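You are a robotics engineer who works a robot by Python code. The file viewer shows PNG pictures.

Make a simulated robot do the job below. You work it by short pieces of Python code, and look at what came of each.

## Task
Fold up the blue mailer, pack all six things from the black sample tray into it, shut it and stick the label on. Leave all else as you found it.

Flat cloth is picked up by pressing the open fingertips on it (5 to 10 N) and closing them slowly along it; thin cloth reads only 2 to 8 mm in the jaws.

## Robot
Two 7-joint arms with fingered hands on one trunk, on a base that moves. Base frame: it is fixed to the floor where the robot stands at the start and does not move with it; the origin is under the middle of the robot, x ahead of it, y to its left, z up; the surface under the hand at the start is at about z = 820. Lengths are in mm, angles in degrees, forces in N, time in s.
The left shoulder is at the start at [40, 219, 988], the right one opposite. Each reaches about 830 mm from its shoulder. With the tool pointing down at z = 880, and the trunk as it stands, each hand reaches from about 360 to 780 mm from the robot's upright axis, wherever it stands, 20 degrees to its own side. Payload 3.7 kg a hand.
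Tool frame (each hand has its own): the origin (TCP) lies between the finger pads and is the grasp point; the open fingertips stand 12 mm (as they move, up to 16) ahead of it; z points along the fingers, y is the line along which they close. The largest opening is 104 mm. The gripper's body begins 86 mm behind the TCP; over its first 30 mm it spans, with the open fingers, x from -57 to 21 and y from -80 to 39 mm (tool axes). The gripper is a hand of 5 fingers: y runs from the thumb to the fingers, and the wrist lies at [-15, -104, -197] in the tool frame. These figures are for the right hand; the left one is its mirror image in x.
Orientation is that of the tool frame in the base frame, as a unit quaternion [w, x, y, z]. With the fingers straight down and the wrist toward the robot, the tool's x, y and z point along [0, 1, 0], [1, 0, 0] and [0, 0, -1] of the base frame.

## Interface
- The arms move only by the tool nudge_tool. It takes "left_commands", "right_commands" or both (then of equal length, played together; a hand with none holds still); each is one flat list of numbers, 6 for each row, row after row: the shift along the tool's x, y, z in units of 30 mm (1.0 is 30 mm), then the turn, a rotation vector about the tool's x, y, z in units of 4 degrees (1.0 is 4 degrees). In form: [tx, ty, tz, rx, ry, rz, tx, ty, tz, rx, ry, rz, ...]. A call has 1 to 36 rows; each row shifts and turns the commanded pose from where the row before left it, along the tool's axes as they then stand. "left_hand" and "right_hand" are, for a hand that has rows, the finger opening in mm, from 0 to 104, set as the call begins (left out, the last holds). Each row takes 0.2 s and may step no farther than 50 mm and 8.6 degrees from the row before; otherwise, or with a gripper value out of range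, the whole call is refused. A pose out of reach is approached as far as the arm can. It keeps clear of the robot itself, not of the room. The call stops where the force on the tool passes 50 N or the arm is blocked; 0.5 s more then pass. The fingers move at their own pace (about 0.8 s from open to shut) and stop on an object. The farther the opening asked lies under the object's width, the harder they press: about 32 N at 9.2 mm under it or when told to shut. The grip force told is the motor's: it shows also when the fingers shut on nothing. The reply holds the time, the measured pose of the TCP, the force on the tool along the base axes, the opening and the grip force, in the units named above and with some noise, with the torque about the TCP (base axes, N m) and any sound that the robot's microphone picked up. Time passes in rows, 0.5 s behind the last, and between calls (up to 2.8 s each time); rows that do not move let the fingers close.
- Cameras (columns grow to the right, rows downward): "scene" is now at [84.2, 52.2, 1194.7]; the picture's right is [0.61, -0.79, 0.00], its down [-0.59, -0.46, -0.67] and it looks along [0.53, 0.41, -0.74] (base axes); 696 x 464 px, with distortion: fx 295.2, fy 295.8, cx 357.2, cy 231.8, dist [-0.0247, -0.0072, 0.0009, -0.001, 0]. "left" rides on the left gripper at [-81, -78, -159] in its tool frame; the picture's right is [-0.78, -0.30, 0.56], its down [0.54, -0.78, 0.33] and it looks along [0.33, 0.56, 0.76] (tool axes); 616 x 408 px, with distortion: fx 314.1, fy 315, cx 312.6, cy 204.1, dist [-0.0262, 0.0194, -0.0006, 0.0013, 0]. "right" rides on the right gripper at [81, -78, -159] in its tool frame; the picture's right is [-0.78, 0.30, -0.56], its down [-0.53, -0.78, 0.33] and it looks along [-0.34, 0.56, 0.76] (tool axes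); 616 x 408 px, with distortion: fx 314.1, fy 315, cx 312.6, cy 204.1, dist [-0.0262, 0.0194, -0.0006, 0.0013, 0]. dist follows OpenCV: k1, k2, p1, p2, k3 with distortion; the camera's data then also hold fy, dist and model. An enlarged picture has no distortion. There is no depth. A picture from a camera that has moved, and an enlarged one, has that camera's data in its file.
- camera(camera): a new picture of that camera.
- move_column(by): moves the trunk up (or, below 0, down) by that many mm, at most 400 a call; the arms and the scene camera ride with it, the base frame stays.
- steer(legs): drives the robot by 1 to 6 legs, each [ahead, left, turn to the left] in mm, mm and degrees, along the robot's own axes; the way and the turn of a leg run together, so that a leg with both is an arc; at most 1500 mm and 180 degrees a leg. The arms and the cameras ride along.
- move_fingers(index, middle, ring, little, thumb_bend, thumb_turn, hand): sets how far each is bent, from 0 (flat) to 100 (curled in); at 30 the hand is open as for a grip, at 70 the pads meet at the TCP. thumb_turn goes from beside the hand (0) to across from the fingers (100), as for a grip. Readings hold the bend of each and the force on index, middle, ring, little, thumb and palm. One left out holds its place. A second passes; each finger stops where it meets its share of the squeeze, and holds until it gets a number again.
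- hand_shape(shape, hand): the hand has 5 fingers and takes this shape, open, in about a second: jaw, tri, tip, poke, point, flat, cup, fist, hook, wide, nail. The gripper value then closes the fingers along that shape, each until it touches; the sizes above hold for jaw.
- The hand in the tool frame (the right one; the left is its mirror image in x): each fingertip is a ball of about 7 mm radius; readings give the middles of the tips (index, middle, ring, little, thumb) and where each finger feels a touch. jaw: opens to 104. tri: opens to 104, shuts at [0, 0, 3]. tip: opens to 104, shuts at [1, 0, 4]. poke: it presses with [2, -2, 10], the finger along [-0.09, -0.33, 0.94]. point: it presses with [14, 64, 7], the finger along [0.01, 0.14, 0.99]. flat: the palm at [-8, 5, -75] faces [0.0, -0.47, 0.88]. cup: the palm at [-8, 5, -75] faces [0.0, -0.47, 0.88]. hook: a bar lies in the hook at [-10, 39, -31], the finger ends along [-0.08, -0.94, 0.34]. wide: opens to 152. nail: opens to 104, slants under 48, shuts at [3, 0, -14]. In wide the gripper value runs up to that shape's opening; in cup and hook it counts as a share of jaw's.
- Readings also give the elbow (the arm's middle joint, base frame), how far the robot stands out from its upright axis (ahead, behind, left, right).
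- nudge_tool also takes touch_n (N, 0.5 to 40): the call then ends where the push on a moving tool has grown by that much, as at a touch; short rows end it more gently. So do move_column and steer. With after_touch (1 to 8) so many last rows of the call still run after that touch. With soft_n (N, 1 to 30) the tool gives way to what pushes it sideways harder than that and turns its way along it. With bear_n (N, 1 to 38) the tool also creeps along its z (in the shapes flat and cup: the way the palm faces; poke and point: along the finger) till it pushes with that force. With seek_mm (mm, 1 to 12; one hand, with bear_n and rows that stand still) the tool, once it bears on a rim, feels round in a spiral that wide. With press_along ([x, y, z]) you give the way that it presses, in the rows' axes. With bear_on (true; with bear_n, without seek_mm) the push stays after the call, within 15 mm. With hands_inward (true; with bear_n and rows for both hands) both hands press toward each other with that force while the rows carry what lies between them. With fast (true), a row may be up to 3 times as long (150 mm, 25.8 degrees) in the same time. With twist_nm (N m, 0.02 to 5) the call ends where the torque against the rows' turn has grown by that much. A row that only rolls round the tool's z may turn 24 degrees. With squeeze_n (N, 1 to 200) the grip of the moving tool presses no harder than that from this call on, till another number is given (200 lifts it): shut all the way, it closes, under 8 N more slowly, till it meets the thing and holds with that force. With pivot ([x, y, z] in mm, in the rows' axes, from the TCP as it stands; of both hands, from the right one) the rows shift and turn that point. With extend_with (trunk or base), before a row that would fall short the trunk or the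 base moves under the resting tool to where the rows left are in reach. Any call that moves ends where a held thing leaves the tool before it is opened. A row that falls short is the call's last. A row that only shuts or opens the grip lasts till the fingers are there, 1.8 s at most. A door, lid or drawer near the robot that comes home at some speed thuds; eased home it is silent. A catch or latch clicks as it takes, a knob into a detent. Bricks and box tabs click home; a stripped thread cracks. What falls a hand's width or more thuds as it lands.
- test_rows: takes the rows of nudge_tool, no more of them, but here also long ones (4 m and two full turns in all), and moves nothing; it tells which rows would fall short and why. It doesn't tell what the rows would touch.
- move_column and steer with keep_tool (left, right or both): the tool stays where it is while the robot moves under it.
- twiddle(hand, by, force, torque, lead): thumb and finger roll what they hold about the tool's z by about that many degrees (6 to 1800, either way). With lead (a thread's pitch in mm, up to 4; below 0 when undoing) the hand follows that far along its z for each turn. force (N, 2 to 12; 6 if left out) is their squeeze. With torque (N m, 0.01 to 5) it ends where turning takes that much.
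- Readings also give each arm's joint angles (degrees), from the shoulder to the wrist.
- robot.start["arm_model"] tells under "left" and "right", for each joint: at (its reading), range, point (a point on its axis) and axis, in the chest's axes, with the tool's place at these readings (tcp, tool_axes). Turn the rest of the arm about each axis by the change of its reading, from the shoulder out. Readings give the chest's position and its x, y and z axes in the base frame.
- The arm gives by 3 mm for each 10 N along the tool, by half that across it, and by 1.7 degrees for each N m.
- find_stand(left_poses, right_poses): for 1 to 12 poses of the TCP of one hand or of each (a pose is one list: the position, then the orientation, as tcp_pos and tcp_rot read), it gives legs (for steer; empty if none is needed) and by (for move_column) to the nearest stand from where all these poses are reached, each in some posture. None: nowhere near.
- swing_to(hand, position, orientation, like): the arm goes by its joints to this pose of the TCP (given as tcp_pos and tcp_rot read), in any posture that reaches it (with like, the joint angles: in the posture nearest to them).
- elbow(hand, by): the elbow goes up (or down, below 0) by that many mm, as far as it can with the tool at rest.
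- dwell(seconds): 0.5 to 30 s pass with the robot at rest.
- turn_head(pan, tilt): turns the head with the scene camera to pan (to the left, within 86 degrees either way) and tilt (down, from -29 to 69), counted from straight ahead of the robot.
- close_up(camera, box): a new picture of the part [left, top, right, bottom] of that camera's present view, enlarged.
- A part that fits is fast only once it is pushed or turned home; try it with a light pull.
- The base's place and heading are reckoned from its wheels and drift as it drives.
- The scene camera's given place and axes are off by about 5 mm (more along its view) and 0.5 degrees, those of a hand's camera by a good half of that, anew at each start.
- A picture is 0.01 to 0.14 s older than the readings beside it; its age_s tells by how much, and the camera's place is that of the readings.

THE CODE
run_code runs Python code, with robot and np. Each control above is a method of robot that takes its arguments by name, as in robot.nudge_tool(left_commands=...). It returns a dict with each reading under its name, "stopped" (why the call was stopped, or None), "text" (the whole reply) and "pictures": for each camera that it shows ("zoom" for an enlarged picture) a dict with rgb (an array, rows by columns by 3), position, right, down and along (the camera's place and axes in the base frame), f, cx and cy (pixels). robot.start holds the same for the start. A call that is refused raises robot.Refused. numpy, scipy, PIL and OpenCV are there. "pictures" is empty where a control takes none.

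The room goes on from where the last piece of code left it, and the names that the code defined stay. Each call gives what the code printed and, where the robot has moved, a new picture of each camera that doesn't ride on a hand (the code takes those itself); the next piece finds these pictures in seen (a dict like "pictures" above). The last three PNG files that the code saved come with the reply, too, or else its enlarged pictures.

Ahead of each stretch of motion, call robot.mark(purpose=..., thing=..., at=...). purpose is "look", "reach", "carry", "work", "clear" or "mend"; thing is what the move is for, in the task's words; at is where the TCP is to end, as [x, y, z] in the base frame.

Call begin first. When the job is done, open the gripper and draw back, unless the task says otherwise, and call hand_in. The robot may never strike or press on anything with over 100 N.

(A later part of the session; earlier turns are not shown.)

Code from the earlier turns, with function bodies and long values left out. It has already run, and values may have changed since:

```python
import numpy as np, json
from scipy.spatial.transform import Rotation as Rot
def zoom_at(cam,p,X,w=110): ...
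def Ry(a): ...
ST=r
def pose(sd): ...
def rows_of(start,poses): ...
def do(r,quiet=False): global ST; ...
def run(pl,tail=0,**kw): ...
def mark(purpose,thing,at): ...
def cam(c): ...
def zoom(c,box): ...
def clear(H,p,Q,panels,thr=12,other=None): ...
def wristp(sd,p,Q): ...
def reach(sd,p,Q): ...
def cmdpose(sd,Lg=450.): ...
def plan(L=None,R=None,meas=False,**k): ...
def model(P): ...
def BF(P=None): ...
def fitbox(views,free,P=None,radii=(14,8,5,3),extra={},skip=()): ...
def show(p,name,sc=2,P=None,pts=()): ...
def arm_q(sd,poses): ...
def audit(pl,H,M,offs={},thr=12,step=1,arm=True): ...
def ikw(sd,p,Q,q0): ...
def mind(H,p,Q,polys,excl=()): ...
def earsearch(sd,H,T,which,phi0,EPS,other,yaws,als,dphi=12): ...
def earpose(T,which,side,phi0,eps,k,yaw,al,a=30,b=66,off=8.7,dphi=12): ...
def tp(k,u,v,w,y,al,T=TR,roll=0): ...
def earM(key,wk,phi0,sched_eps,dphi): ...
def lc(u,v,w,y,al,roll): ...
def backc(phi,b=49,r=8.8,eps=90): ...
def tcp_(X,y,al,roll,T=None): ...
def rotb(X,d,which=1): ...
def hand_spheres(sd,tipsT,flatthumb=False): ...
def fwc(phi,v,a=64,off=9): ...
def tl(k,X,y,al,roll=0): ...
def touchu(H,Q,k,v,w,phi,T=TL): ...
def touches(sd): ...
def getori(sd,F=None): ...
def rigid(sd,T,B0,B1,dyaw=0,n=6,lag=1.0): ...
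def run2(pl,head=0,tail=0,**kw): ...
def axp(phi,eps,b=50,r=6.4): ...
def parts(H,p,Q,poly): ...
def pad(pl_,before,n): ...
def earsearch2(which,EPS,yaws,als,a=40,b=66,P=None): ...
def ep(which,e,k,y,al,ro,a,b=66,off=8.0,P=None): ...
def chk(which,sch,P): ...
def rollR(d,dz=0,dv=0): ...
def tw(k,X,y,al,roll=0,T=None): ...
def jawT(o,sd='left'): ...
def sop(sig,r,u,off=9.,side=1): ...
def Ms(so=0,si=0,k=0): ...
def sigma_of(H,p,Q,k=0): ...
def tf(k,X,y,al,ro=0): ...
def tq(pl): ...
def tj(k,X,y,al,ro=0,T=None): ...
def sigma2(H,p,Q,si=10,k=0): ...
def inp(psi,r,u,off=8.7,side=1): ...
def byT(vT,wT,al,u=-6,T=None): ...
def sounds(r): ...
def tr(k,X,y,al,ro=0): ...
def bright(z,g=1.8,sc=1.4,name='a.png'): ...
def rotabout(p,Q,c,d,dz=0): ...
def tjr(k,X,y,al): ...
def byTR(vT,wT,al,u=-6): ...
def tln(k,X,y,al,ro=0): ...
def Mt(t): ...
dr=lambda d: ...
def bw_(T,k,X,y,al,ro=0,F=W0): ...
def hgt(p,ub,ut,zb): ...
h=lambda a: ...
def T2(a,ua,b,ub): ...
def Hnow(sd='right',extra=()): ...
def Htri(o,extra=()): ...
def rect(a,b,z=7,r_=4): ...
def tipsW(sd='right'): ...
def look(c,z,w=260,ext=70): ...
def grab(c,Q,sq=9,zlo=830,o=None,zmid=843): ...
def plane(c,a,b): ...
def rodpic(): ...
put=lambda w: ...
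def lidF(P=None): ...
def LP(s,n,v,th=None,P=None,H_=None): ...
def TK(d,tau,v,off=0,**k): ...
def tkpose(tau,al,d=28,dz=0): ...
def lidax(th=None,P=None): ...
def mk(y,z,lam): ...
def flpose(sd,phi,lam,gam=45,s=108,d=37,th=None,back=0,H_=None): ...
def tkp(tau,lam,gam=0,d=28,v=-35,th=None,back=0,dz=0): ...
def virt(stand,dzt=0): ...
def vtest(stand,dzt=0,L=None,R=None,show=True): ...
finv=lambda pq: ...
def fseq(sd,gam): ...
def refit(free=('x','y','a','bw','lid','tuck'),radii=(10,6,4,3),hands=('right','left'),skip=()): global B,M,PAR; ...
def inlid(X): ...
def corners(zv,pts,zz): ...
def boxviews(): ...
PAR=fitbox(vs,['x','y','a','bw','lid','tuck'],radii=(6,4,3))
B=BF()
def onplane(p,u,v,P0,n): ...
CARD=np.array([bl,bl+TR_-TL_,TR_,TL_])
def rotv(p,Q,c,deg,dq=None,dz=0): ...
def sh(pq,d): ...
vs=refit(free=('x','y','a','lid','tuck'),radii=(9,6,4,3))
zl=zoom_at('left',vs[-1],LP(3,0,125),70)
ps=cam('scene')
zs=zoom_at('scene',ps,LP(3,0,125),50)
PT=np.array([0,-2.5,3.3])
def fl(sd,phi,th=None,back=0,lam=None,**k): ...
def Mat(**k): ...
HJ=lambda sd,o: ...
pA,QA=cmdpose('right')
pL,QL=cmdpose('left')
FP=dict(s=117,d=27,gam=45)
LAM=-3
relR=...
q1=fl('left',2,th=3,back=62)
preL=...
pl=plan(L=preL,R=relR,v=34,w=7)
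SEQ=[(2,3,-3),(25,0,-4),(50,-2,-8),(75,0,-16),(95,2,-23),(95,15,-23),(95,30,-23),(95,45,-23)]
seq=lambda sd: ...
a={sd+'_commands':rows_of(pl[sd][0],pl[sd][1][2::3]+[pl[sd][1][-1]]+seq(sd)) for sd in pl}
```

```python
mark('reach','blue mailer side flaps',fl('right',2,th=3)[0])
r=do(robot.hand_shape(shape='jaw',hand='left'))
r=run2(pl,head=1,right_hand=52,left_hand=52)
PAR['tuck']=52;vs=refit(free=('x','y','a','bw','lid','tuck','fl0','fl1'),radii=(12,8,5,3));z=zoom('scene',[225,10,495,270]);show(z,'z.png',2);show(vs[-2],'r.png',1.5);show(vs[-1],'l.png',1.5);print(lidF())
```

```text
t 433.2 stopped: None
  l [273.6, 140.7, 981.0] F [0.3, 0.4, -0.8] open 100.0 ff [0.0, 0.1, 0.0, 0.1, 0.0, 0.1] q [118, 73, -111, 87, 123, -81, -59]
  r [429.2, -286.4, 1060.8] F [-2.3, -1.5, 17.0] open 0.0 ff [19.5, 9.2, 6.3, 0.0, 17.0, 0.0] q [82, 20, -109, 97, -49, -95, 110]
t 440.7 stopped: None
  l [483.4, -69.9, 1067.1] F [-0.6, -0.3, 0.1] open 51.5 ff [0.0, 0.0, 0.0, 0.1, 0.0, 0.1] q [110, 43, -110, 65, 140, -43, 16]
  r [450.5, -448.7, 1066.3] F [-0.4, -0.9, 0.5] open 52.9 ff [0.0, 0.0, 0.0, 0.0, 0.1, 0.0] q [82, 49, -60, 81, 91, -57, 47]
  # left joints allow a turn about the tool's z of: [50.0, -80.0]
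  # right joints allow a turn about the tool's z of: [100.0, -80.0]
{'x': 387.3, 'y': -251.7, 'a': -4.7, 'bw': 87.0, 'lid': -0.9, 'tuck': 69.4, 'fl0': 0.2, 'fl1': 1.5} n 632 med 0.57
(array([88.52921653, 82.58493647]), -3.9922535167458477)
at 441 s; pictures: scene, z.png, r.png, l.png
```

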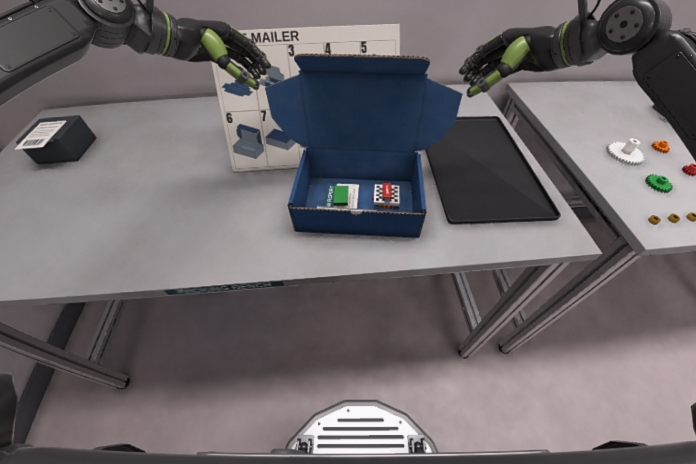

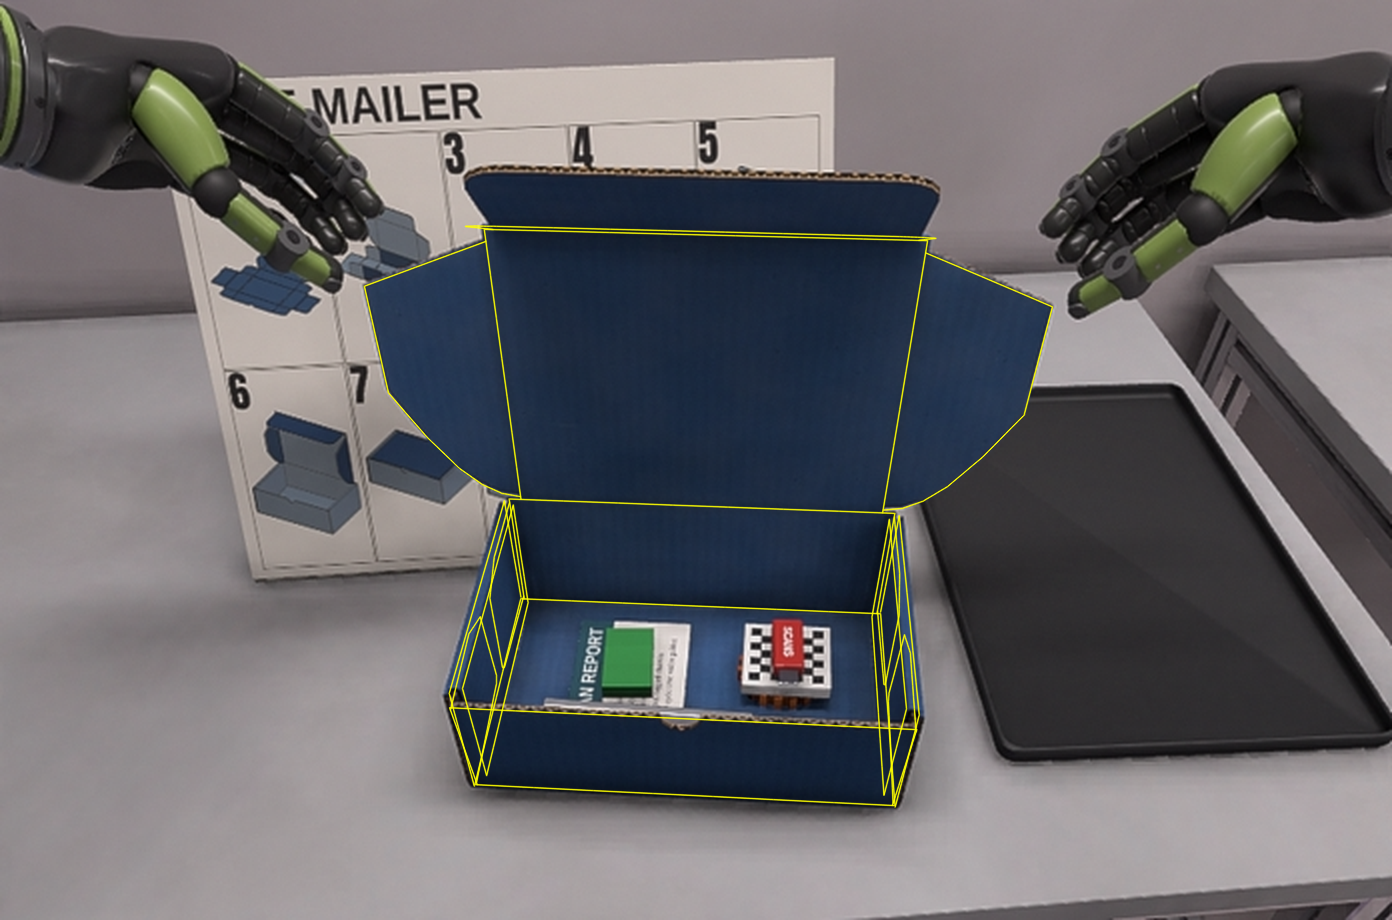

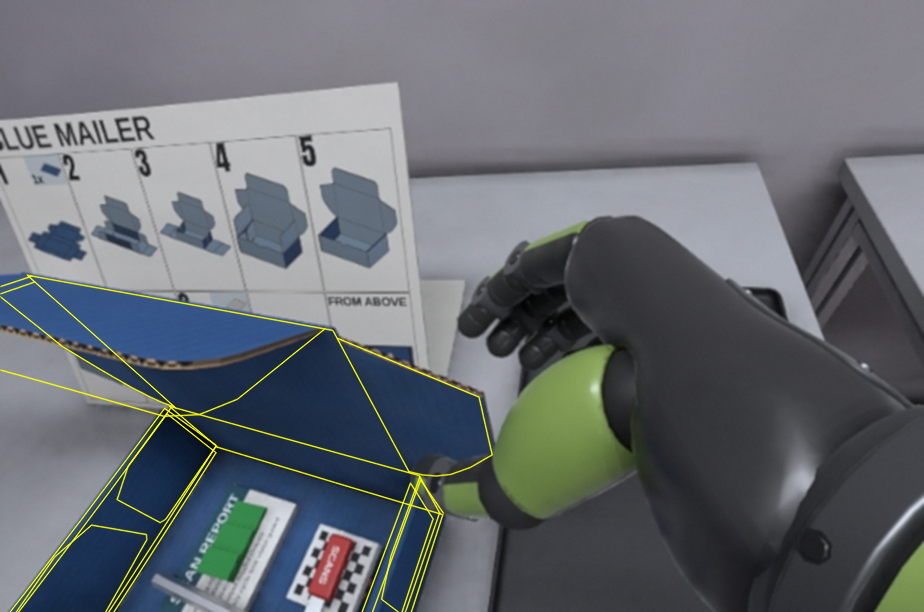

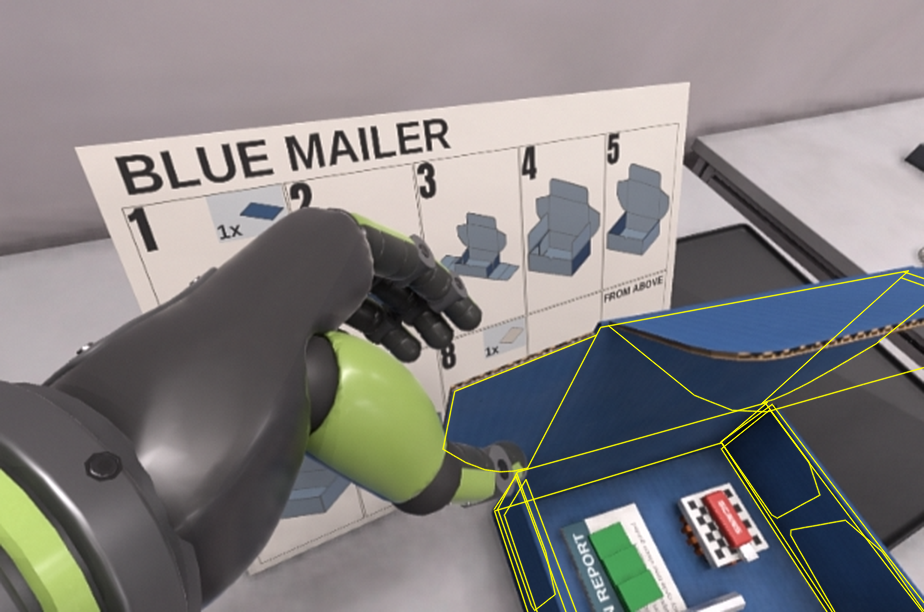

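```python
PAR['tuck']=49;PAR=fitbox(vs,['x','y','a','bw','lid','tuck','fl0','fl1'],radii=(6,4,3));B=BF();TH0=lidF()[1];print(lidF())
gL,gR=fl('left',PAR['fl0']),fl('right',PAR['fl1'])
pl=plan(L=[fl('left',1,back=36),gL],R=[fl('right',1,back=36),gR],v=20,w=6)
audit(pl,{'right':HJ('right',52),'left':HJ('left',52)},Mat(),thr=24)
r=run(pl)
r=do(robot.nudge_tool(left_commands=[0.]*6*4,right_commands=[0.]*6*4,left_hand=0,right_hand=0,squeeze_n=14))
for sd in('left','right'): print(sd,ST[sd+'_fingertips'],ST.get(sd+'_touch'),ST[sd+'_moment'])
vs=refit(free=('x','y','a','bw','lid','fl0','fl1'),radii=(6,4,3));z=zoom('scene',[225,10,495,270]);show(z,'z.png',2);show(vs[-2],'r.png',1.5);show(vs[-1],'l.png',1.5);print(lidF())
```

```text
{'x': 387.3, 'y': -251.8, 'a': -4.7, 'bw': 86.9, 'lid': -1.0, 'tuck': 52.9, 'fl0': 0.5, 'fl1': 1.6} n 708 med 0.57
(array([88.63903863, 82.57902024]), -4.072830925230278)
0  l [ 88 186 242] r546 fl0:middle 20 | r [  87 -186  241] r500 fl1:middle 20 |
1  l [ 98 177 233] r562  | r [  98 -177  233] r519  |
2  l [101 164 219] r566 fl0:thumb 22 | r [ 100 -164  219] r523 fl1:thumb 22 |
3  l [101 152 208] r562 fl0:thumb 21 | r [  99 -152  207] r519 fl1:thumb 21 |
4  l [100 146 201] r559 fl0:thumb 21 | r [  99 -146  201] r517 fl1:thumb 21 |
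left [ 104.   34. -110.   55.  142.  -46.   16.]
right [ 81.  40. -63.  72.  90. -58.  48.]
t 442.2 stopped: None
  l [499.0, -114.5, 1021.4] F [0.1, 0.2, 0.0] open 51.5 ff [0.0, 0.1, 0.0, 0.0, 0.0, 0.0] q [103, 34, -106, 55, 138, -48, 19]
  r [474.3, -405.9, 1021.6] F [-0.6, 0.1, 0.0] open 52.9 ff [0.0, 0.1, 0.0, 0.1, 0.1, 0.1] q [82, 40, -64, 71, 91, -58, 47]
  # left joints allow a turn about the tool's z of: [40.0, -60.0]
  # right joints allow a turn about the tool's z of: [80.0, -70.0]
t 445.1 stopped: None
  l [499.2, -114.3, 1021.3] F [0.9, -0.2, -0.5] open 0.0 ff [8.4, 3.7, 0.9, 0.6, 13.0, 0.0] q [103, 34, -106, 56, 138, -48, 19]
  r [474.5, -405.6, 1021.6] F [0.6, 0.6, 0.2] open 0.4 ff [5.0, 4.5, 1.7, 0.0, 11.3, 0.0] q [82, 40, -64, 72, 91, -58, 47]
  # left joints allow a turn about the tool's z of: [40.0, -60.0]
  # right joints allow a turn about the tool's z of: [80.0, -70.0]
left [[-6.1, 5.1, 4.6], [10.2, 5.6, 3.4], [27.5, 4.4, -0.1], [43.3, 3.5, -12.4], [-0.4, -8.0, 2.8]] [[-6.0, 0.8, 4.9], [10.8, -0.5, 4.1], [27.1, -0.8, 0.2], [42.9, -3.1, -12.7], [-0.5, -2.6, 2.1]] [-0.02, -0.04, -0.01]
right [[4.8, 3.1, 3.8], [-11.1, 4.2, 3.8], [-27.5, 3.2, -0.3], [-43.1, 1.9, -11.7], [1.7, -8.7, 1.6]] [[6.6, -1.0, 2.9], [-10.2, -0.5, 4.2], [-28.3, -2.1, -0.5], None, [-0.2, -4.4, 2.0]] [0.0, -0.06, 0.04]
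{'x': 386.9, 'y': -251.5, 'a': -4.6, 'bw': 86.7, 'lid': -3.2, 'fl0': 5.2, 'fl1': 7.2} n 669 med 0.57
(array([88.95134691, 82.56138336]), -6.578983143286379)
at 445 s; pictures: scene, z.png, r.png, l.png
```

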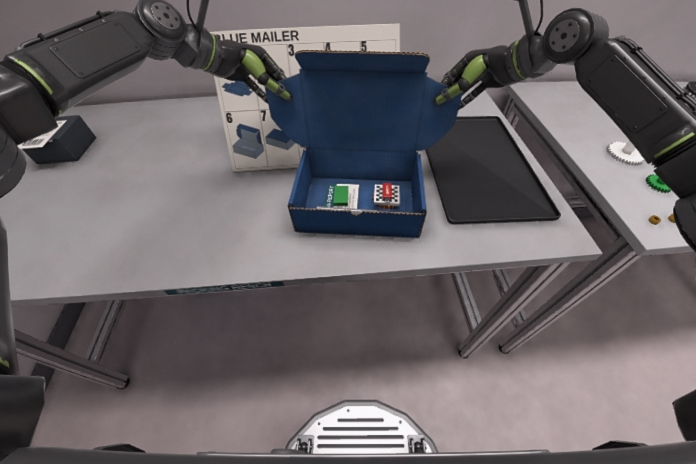

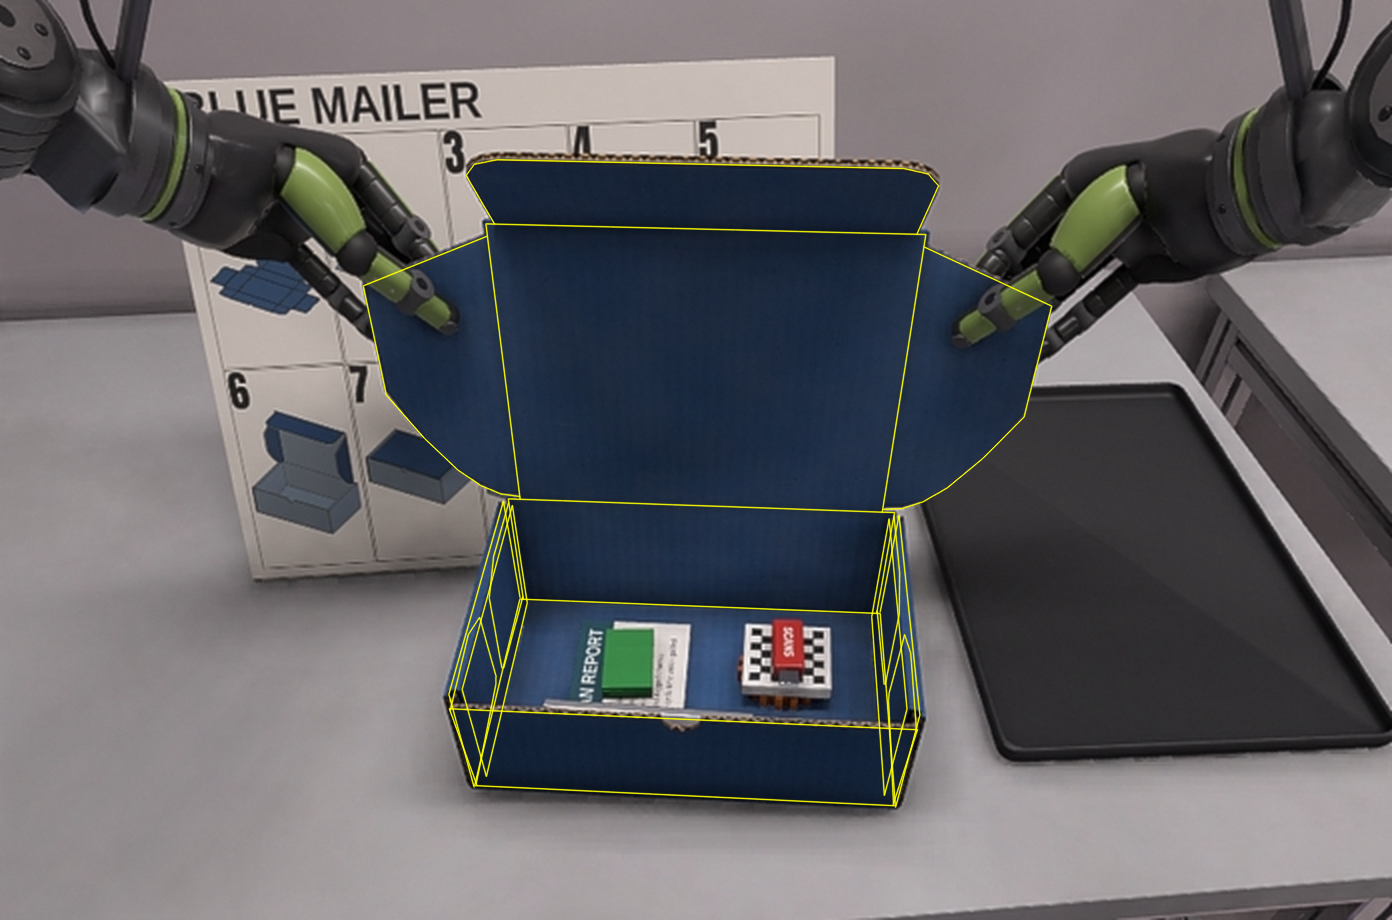

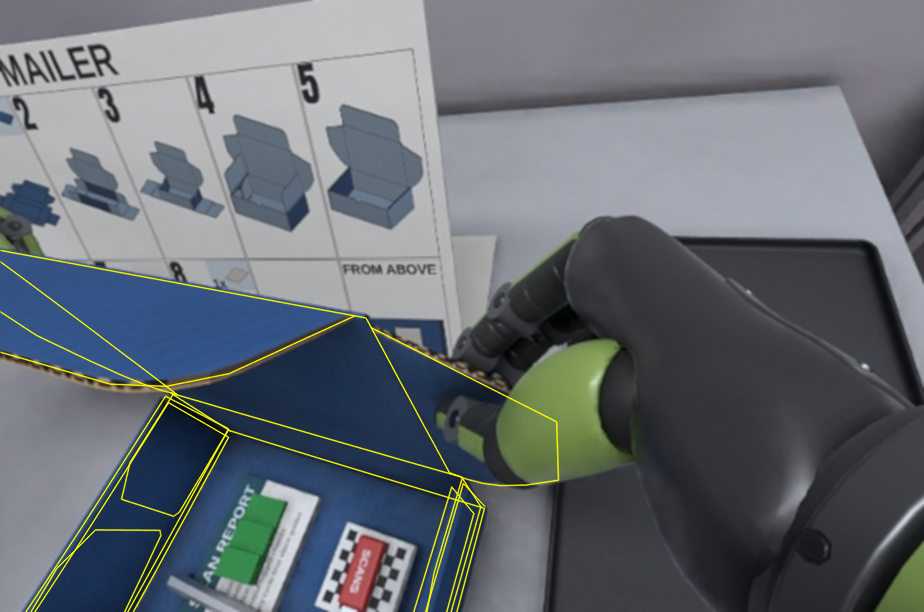

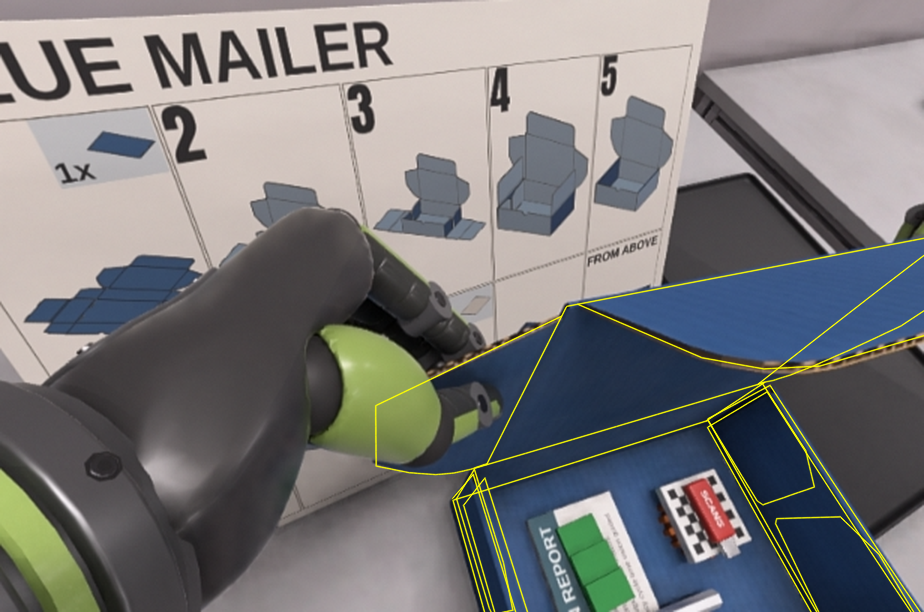

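```python
mark('work','blue mailer side flaps',fl('right',95,th=2,lam=-23)[0])
def both(seq,dz=-1.5,**k):
    return plan(L=[sh(fl('left',a,th=b,lam=c),[0,0,dz]) for a,b,c in seq],R=[sh(fl('right',a,th=b,lam=c),[0,0,dz]) for a,b,c in seq],**k)
pl=both([(10,-5,-3),(28,-5,-4),(52,-4,-8)],w=6.5,v=10);print(tq(pl))
r=run(pl,tail=2)
def rep():
    for sd in('left','right'):
        p,Q=pose(sd);print(sd,inlid(p+Q@PT),ST[sd+'_moment'],ST.get(sd+'_touch'))
PAR['fl0']=PAR['fl1']=48;vs=refit(free=('x','y','a','bw','lid','fl0','fl1'),radii=(9,6,4,3));z=zoom('scene',[225,10,495,270]);show(z,'z.png',2);show(vs[-2],'r.png',1.5);show(vs[-1],'l.png',1.5);print(lidF());rep()
```

```text
every row is in reach
t 447.4 stopped: None
  l [474.1, -119.8, 1022.1] F [-0.6, 0.6, 2.6] open 0.0 ff [7.6, 3.9, 1.2, 2.6, 14.4, 0.0] q [128, 29, -135, 93, 74, -39, 136]
  r [452.2, -395.0, 1022.5] F [-1.6, -0.9, 3.4] open 0.9 ff [3.8, 5.8, 3.0, 1.1, 12.9, 0.1] q [87, 39, -74, 99, 47, -81, 126]
  # left joints allow a turn about the tool's z of: [160.0, -100.0]
  # right joints allow a turn about the tool's z of: [90.0, -360.0]
{'x': 386.3, 'y': -251.6, 'a': -4.5, 'bw': 87.4, 'lid': -2.5, 'fl0': 50.6, 'fl1': 51.7} n 568 med 0.46
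(array([87.8701437, 82.6173203]), -5.088000599202488)
left [116.   21.3 134.7] [0.07, -0.04, -0.13] [[-5.0, -0.6, 4.9], [11.7, -0.1, 5.1], [27.4, -1.0, 0.2], [42.7, -0.8, -11.3], [-0.1, -4.0, 3.1]]
right [ 116.4   21.6 -134.2] [-0.12, -0.02, 0.11] [[6.1, -1.9, 3.2], [-11.0, -0.7, 4.4], [-27.7, -1.6, 1.6], [-42.0, -2.7, -11.6], [0.5, -4.5, 2.5]]
at 447 s; pictures: scene, z.png, r.png, l.png
```

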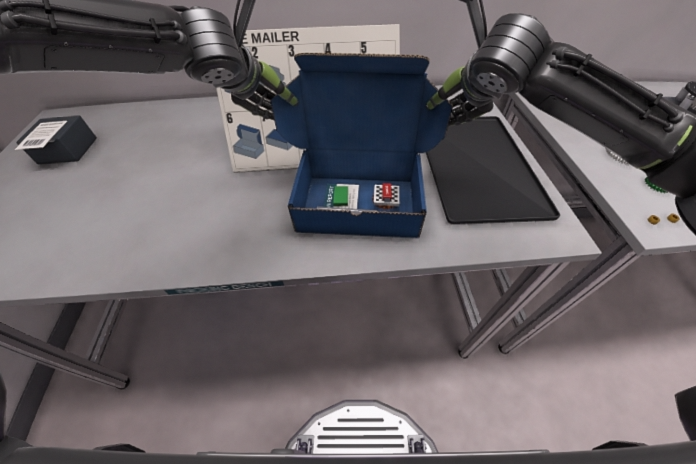

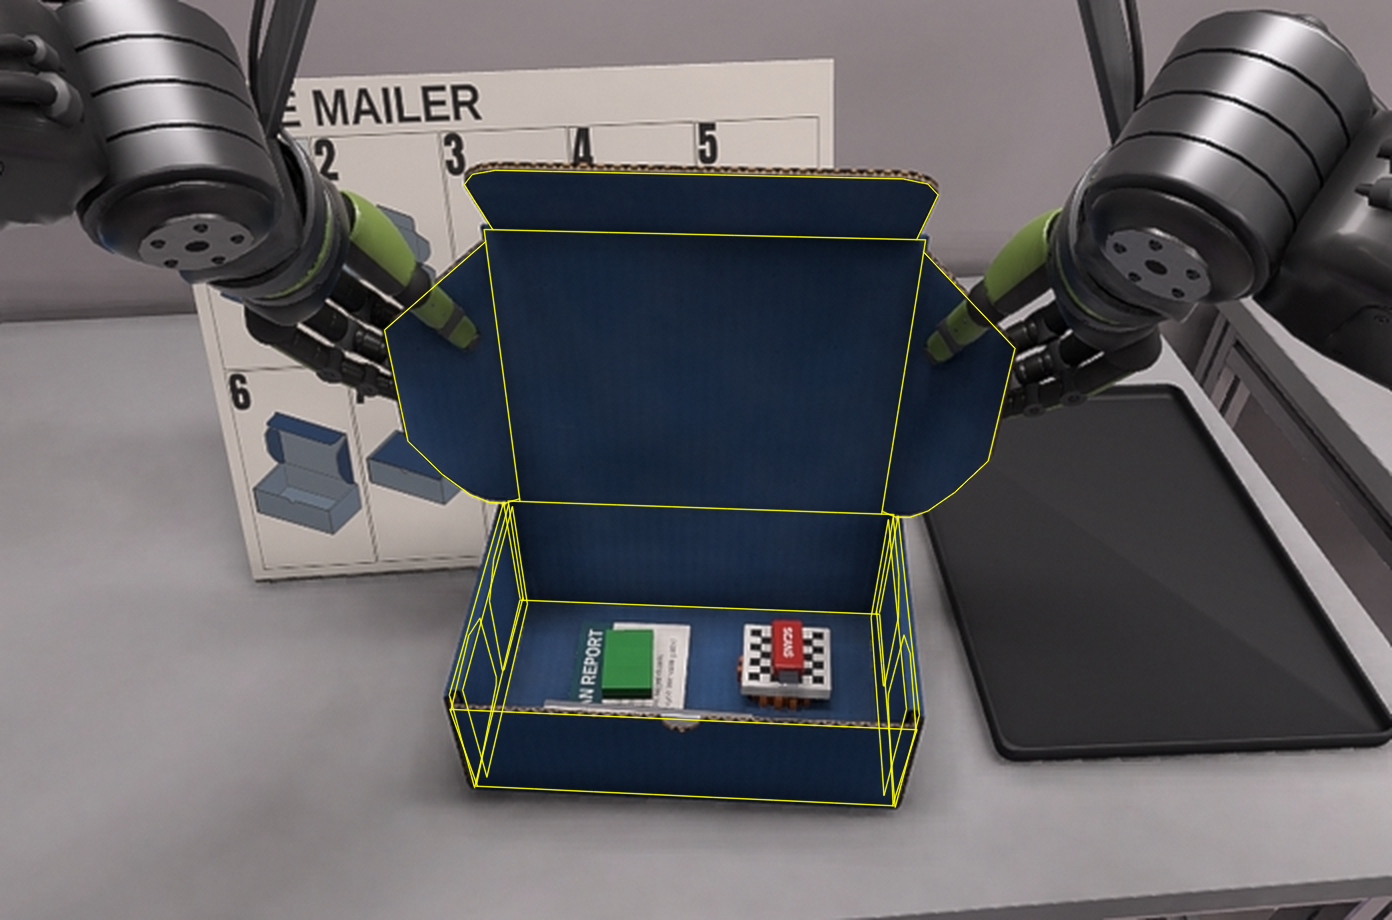

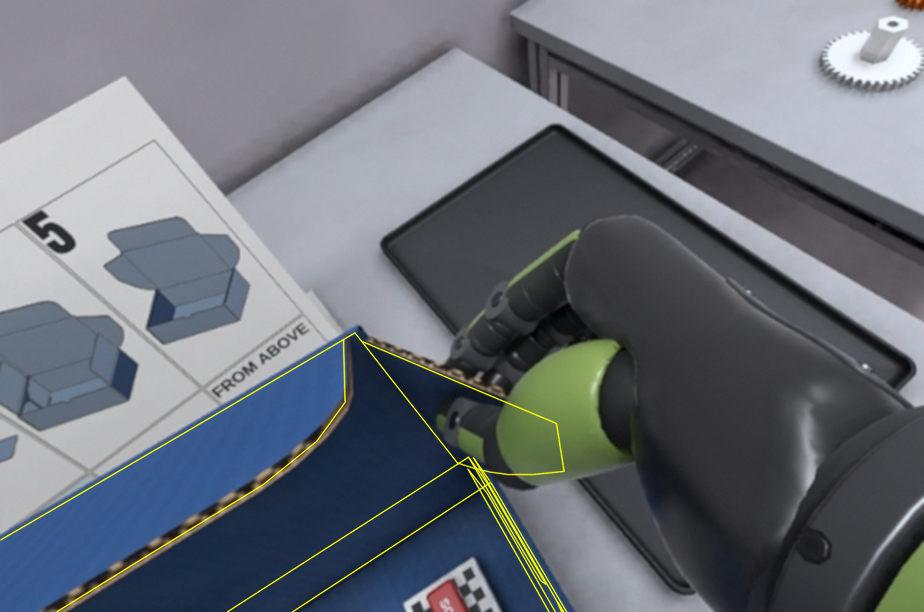

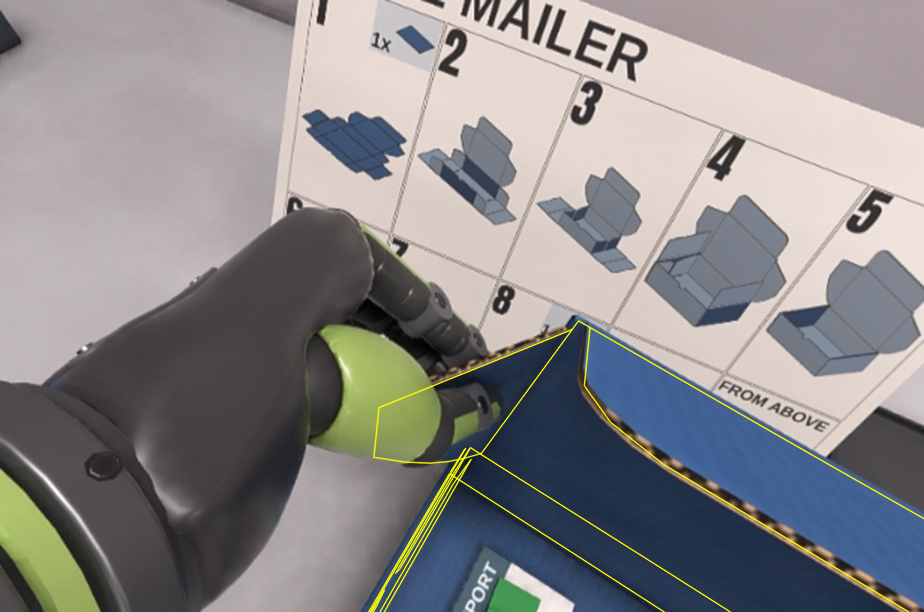

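```python
rest=[(75,-2,-16),(96,2,-22),(96,15,-22),(96,30,-22),(96,45,-22)]
plall=both(rest,w=6.5,v=14);print(len(plall['left'][1]),robot.test_rows(**{sd+'_commands':rows_of(*plall[sd]) for sd in plall})['text'][:900])
for sd in('left','right'):
    for a in arm_q(sd,plall[sd][1])[::2]: print(sd,np.round(a[0]),round(a[1]),np.round(a[2]))
```

```text
14 every row is in reach
left fingertips at the last pose, as now bent (base frame): [[385.0, -131.0, 969.0], [384.0, -131.0, 953.0], [380.0, -131.0, 937.0], [370.0, -130.0, 921.0], [379.0, -143.0, 965.0]]
right fingertips at the last pose, as now bent (base frame): [[364.0, -370.0, 971.0], [365.0, -369.0, 954.0], [362.0, -368.0, 937.0], [350.0, -369.0, 923.0], [360.0, -357.0, 966.0]]
left [ 128.   29. -135.   94.   73.  -41.  141.] 0 [ 108.  108. 1274.]
left [ 129.   25. -135.   96.   72.  -50.  156.] 0 [ 112.   89. 1283.]
left [ 124.   24. -126.   98.   67.  -64.  170.] 0 [ 128.   82. 1264.]
left [ 96.  30. -91. 102.  43. -93. 170.] 0 [ 158.  109. 1138.]
left [  78.   33.  -78.  114.   18. -101.  170.] 0 [ 148.  121. 1053.]
left [  61.   33.  -73.  119.   -8. -100.  170.] 0 [121. 125. 981.]
left [ 44.  31. -67. 119. -33. -92. 170.] 0 [ 75. 119. 913.]
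right [ 87.  37. -74.  99.  46. -83. 129.] 0 [ 126. -647. 1099.]
right [ 87.  33. -75.  99.  43. -93. 142.] 0 [ 139. -628. 1099.]
right [  87.   28.  -75.   99.   40. -102.  156.] 0 [ 152. -602. 1096.]
right [  85.   25.  -77.  102.   33. -108.  168.] 0 [ 157. -590. 1085.]
right [  74.   26.  -74.  113.   13. -112.  170.] 0 [ 145. -595. 1030.]
right [  61.   26.  -74.  118.  -11. -111.  170.] 0 [ 121. -595.  970.]
right [  47.   26.  -72.  117.  -36. -104.  170.] 0 [  81. -590.  910.]
at 447 s; pictures: scene
```

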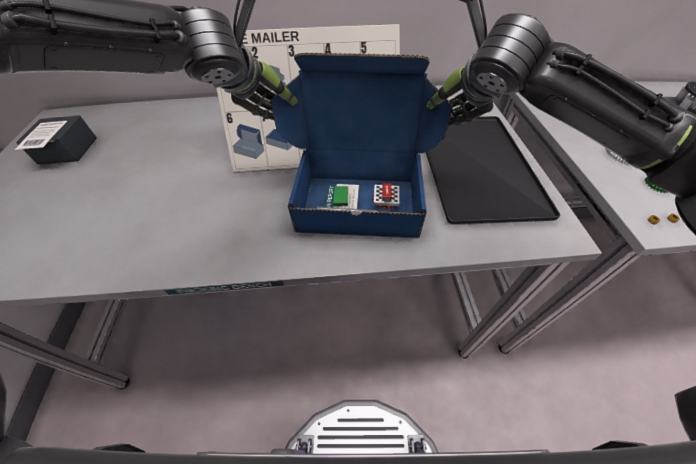

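```python
pl=both(rest[:2],w=4,v=8);print(tq(pl))
r=run(pl,tail=2)
PAR['fl0']=PAR['fl1']=90;PAR['lid']=4;vs=refit(free=('x','y','a','bw','lid','fl0','fl1'),radii=(9,6,4,3));z=zoom('scene',[225,10,495,270]);show(z,'z.png',2);show(vs[-2],'r.png',1.5);show(vs[-1],'l.png',1.5);print(lidF());rep()
```

```text
every row is in reach
t 450.0 stopped: None
  l [449.4, -137.0, 1019.3] F [-0.7, 4.6, 5.3] open 0.0 ff [8.1, 8.6, 2.1, 2.8, 17.4, 0.0] q [109, 27, -105, 98, 56, -85, 172]
  r [431.0, -374.8, 1019.7] F [-2.5, -4.2, 2.6] open 1.4 ff [3.3, 10.1, 4.6, 0.5, 15.2, 0.0] q [87, 25, -77, 98, 39, -108, 165]
  # left joints allow a turn about the tool's z of: [130.0, -40.0]
  # right joints allow a turn about the tool's z of: [20.0, -360.0]
{'x': 385.6, 'y': -252.4, 'a': -4.1, 'bw': 87.2, 'lid': 4.3, 'fl0': 91.5, 'fl1': 93.4} n 508 med 0.5
(array([88.20665223, 82.60145415]), 1.485902068044453)
left [116.   27.8 116.3] [0.38, 0.02, 0.01] [[-5.1, -0.1, 6.1], [12.3, 2.1, 6.7], [27.2, 0.4, 1.2], [43.9, -2.0, -10.2], [0.2, -4.1, 0.8]]
right [ 116.4   29.3 -115.5] [-0.35, 0.15, -0.02] [[5.9, -0.8, 4.6], [-14.3, 0.7, 8.0], [-26.9, -0.3, 1.8], [-41.8, -4.6, -9.9], [0.3, -4.8, -0.9]]
at 450 s; pictures: scene, z.png, r.png, l.png
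```

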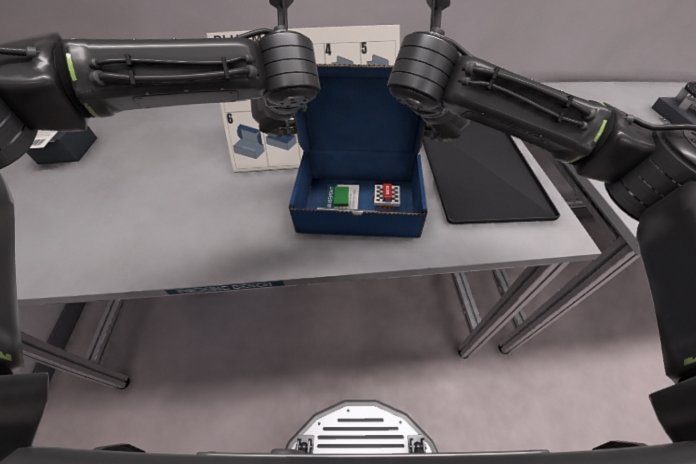

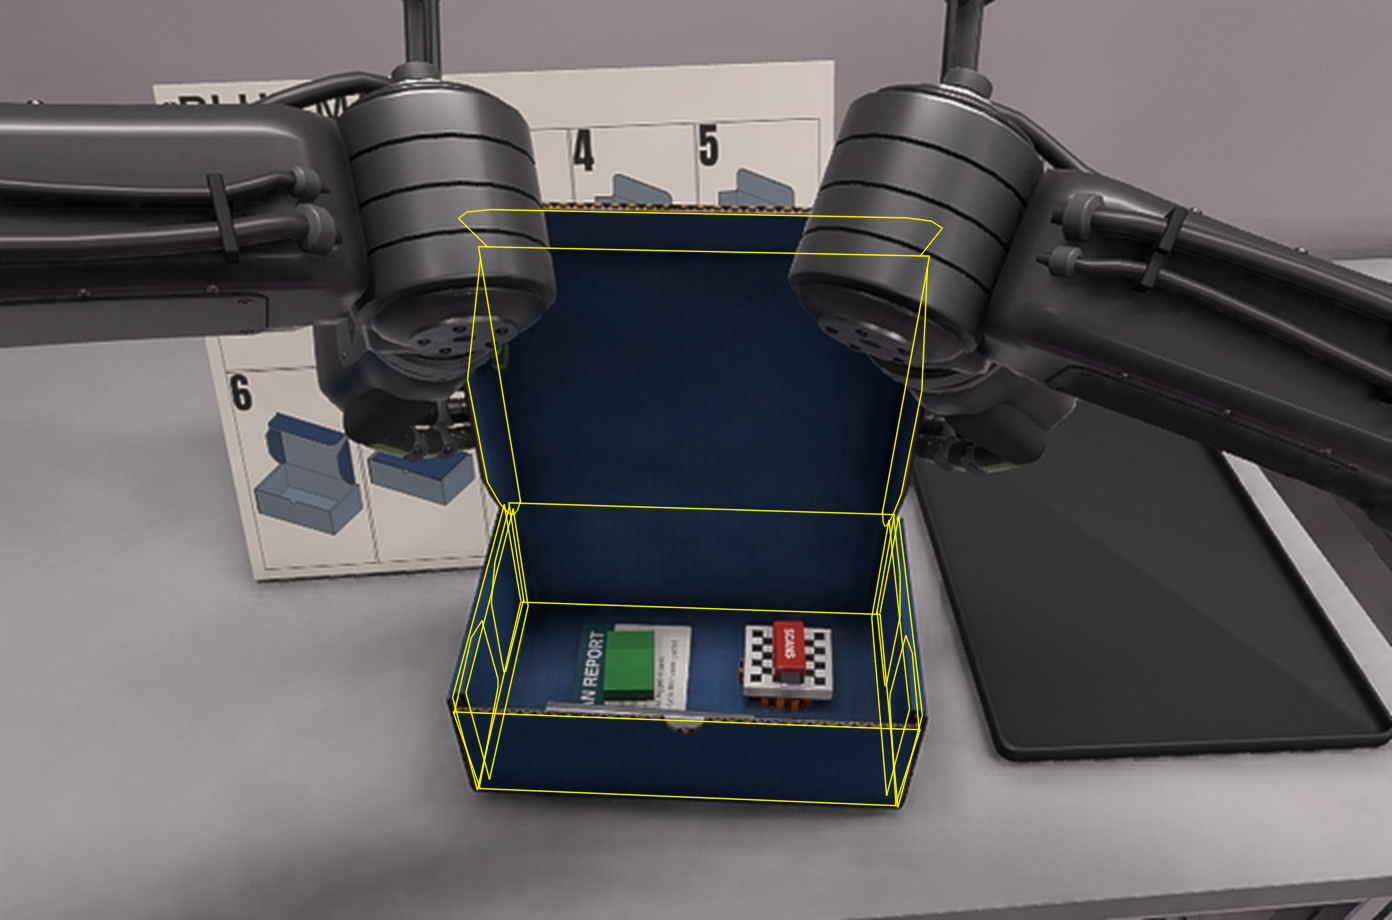

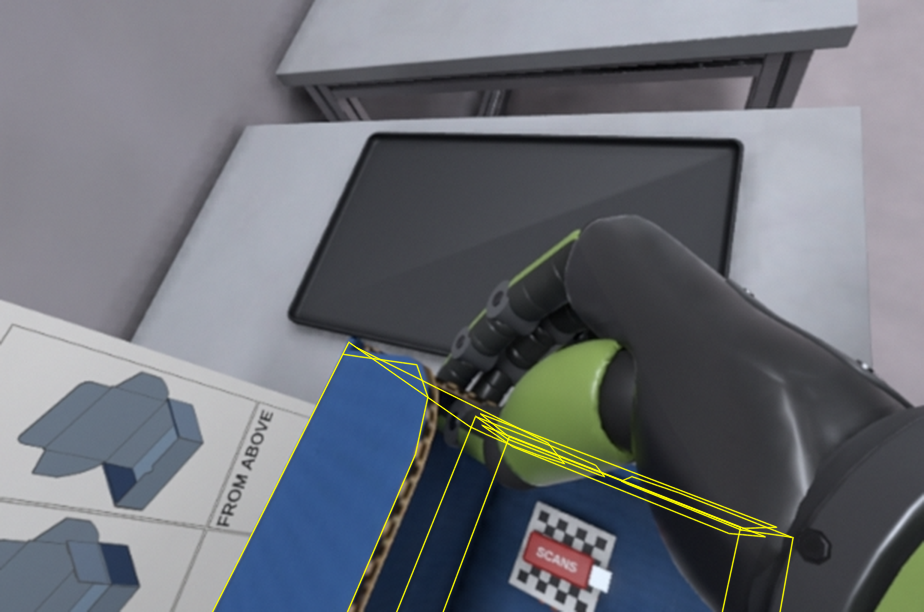

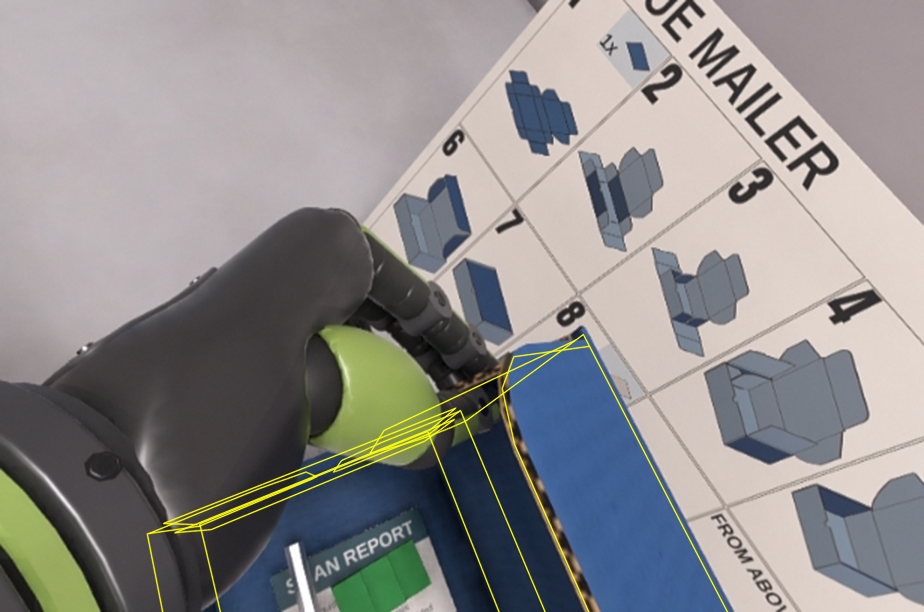

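```python
def tilt(deg,n,dz=0):
    Hh=LP(0,0,0);Va=B.R@np.array([0,-1.,0]);out={}
    for sd in('left','right'):
        p,Q=cmdpose(sd);wp=[]
        for t in np.linspace(0,1,n+1)[1:]:
            Mx=Rot.from_rotvec(Va*np.radians(deg*t)).as_matrix();wp.append((Hh+Mx@(p-Hh)+[0,0,dz*t],Mx@Q))
        out[sd]=wp
    return out
o=tilt(26,4);pl=plan(L=o['left'],R=o['right'],w=3.5,v=10);print(tq(pl))
mark('work','blue mailer lid',tilt(44,1)['right'][0][0])
th1=lidF()[1]+26
r=run(pl,tail=2)
PAR['lid']=th1+90-PAR['bw'];vs=refit(free=('x','y','a','bw','lid','fl0','fl1'),radii=(6,4,3));z=zoom('scene',[225,10,495,270]);show(z,'z.png',2);bright(zoom('scene',[280,120,440,230]),1.5,2,'a.png');print(lidF());rep()
```

```text
every row is in reach
t 452.2 stopped: None
  l [401.4, -133.7, 993.3] F [-1.0, 4.9, 0.9] open 0.0 ff [8.4, 7.6, 3.1, 2.0, 16.3, 0.0] q [68, 33, -78, 118, -1, -102, 172]
  r [383.7, -371.5, 993.4] F [-1.9, -4.2, 3.9] open 1.7 ff [3.9, 9.7, 4.4, 0.3, 14.6, 0.0] q [66, 27, -76, 117, -4, -112, 172]
  # left joints allow a turn about the tool's z of: [220.0, -70.0]
  # right joints allow a turn about the tool's z of: [70.0, -360.0]
{'x': 386.3, 'y': -251.7, 'a': -4.4, 'bw': 87.9, 'lid': 29.0, 'fl0': 94.3, 'fl1': 98.4} n 297 med 0.61
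(array([87.24219807, 82.64320126]), 26.86245941028278)
left [116.1  29.7 115.4] [0.32, 0.02, 0.25] [[-6.4, 0.6, 6.3], [12.0, 2.5, 7.1], [27.9, 1.0, 2.2], [44.2, -1.8, -10.9], [-1.1, -12.0, -22.3]]
right [ 115.9   29.  -116.3] [-0.31, 0.06, -0.19] [[6.2, -0.3, 4.2], [-12.3, 1.1, 8.9], [-28.5, -0.1, 2.7], None, [0.1, -4.6, -0.1]]
at 452 s; pictures: scene, z.png, a.png
```

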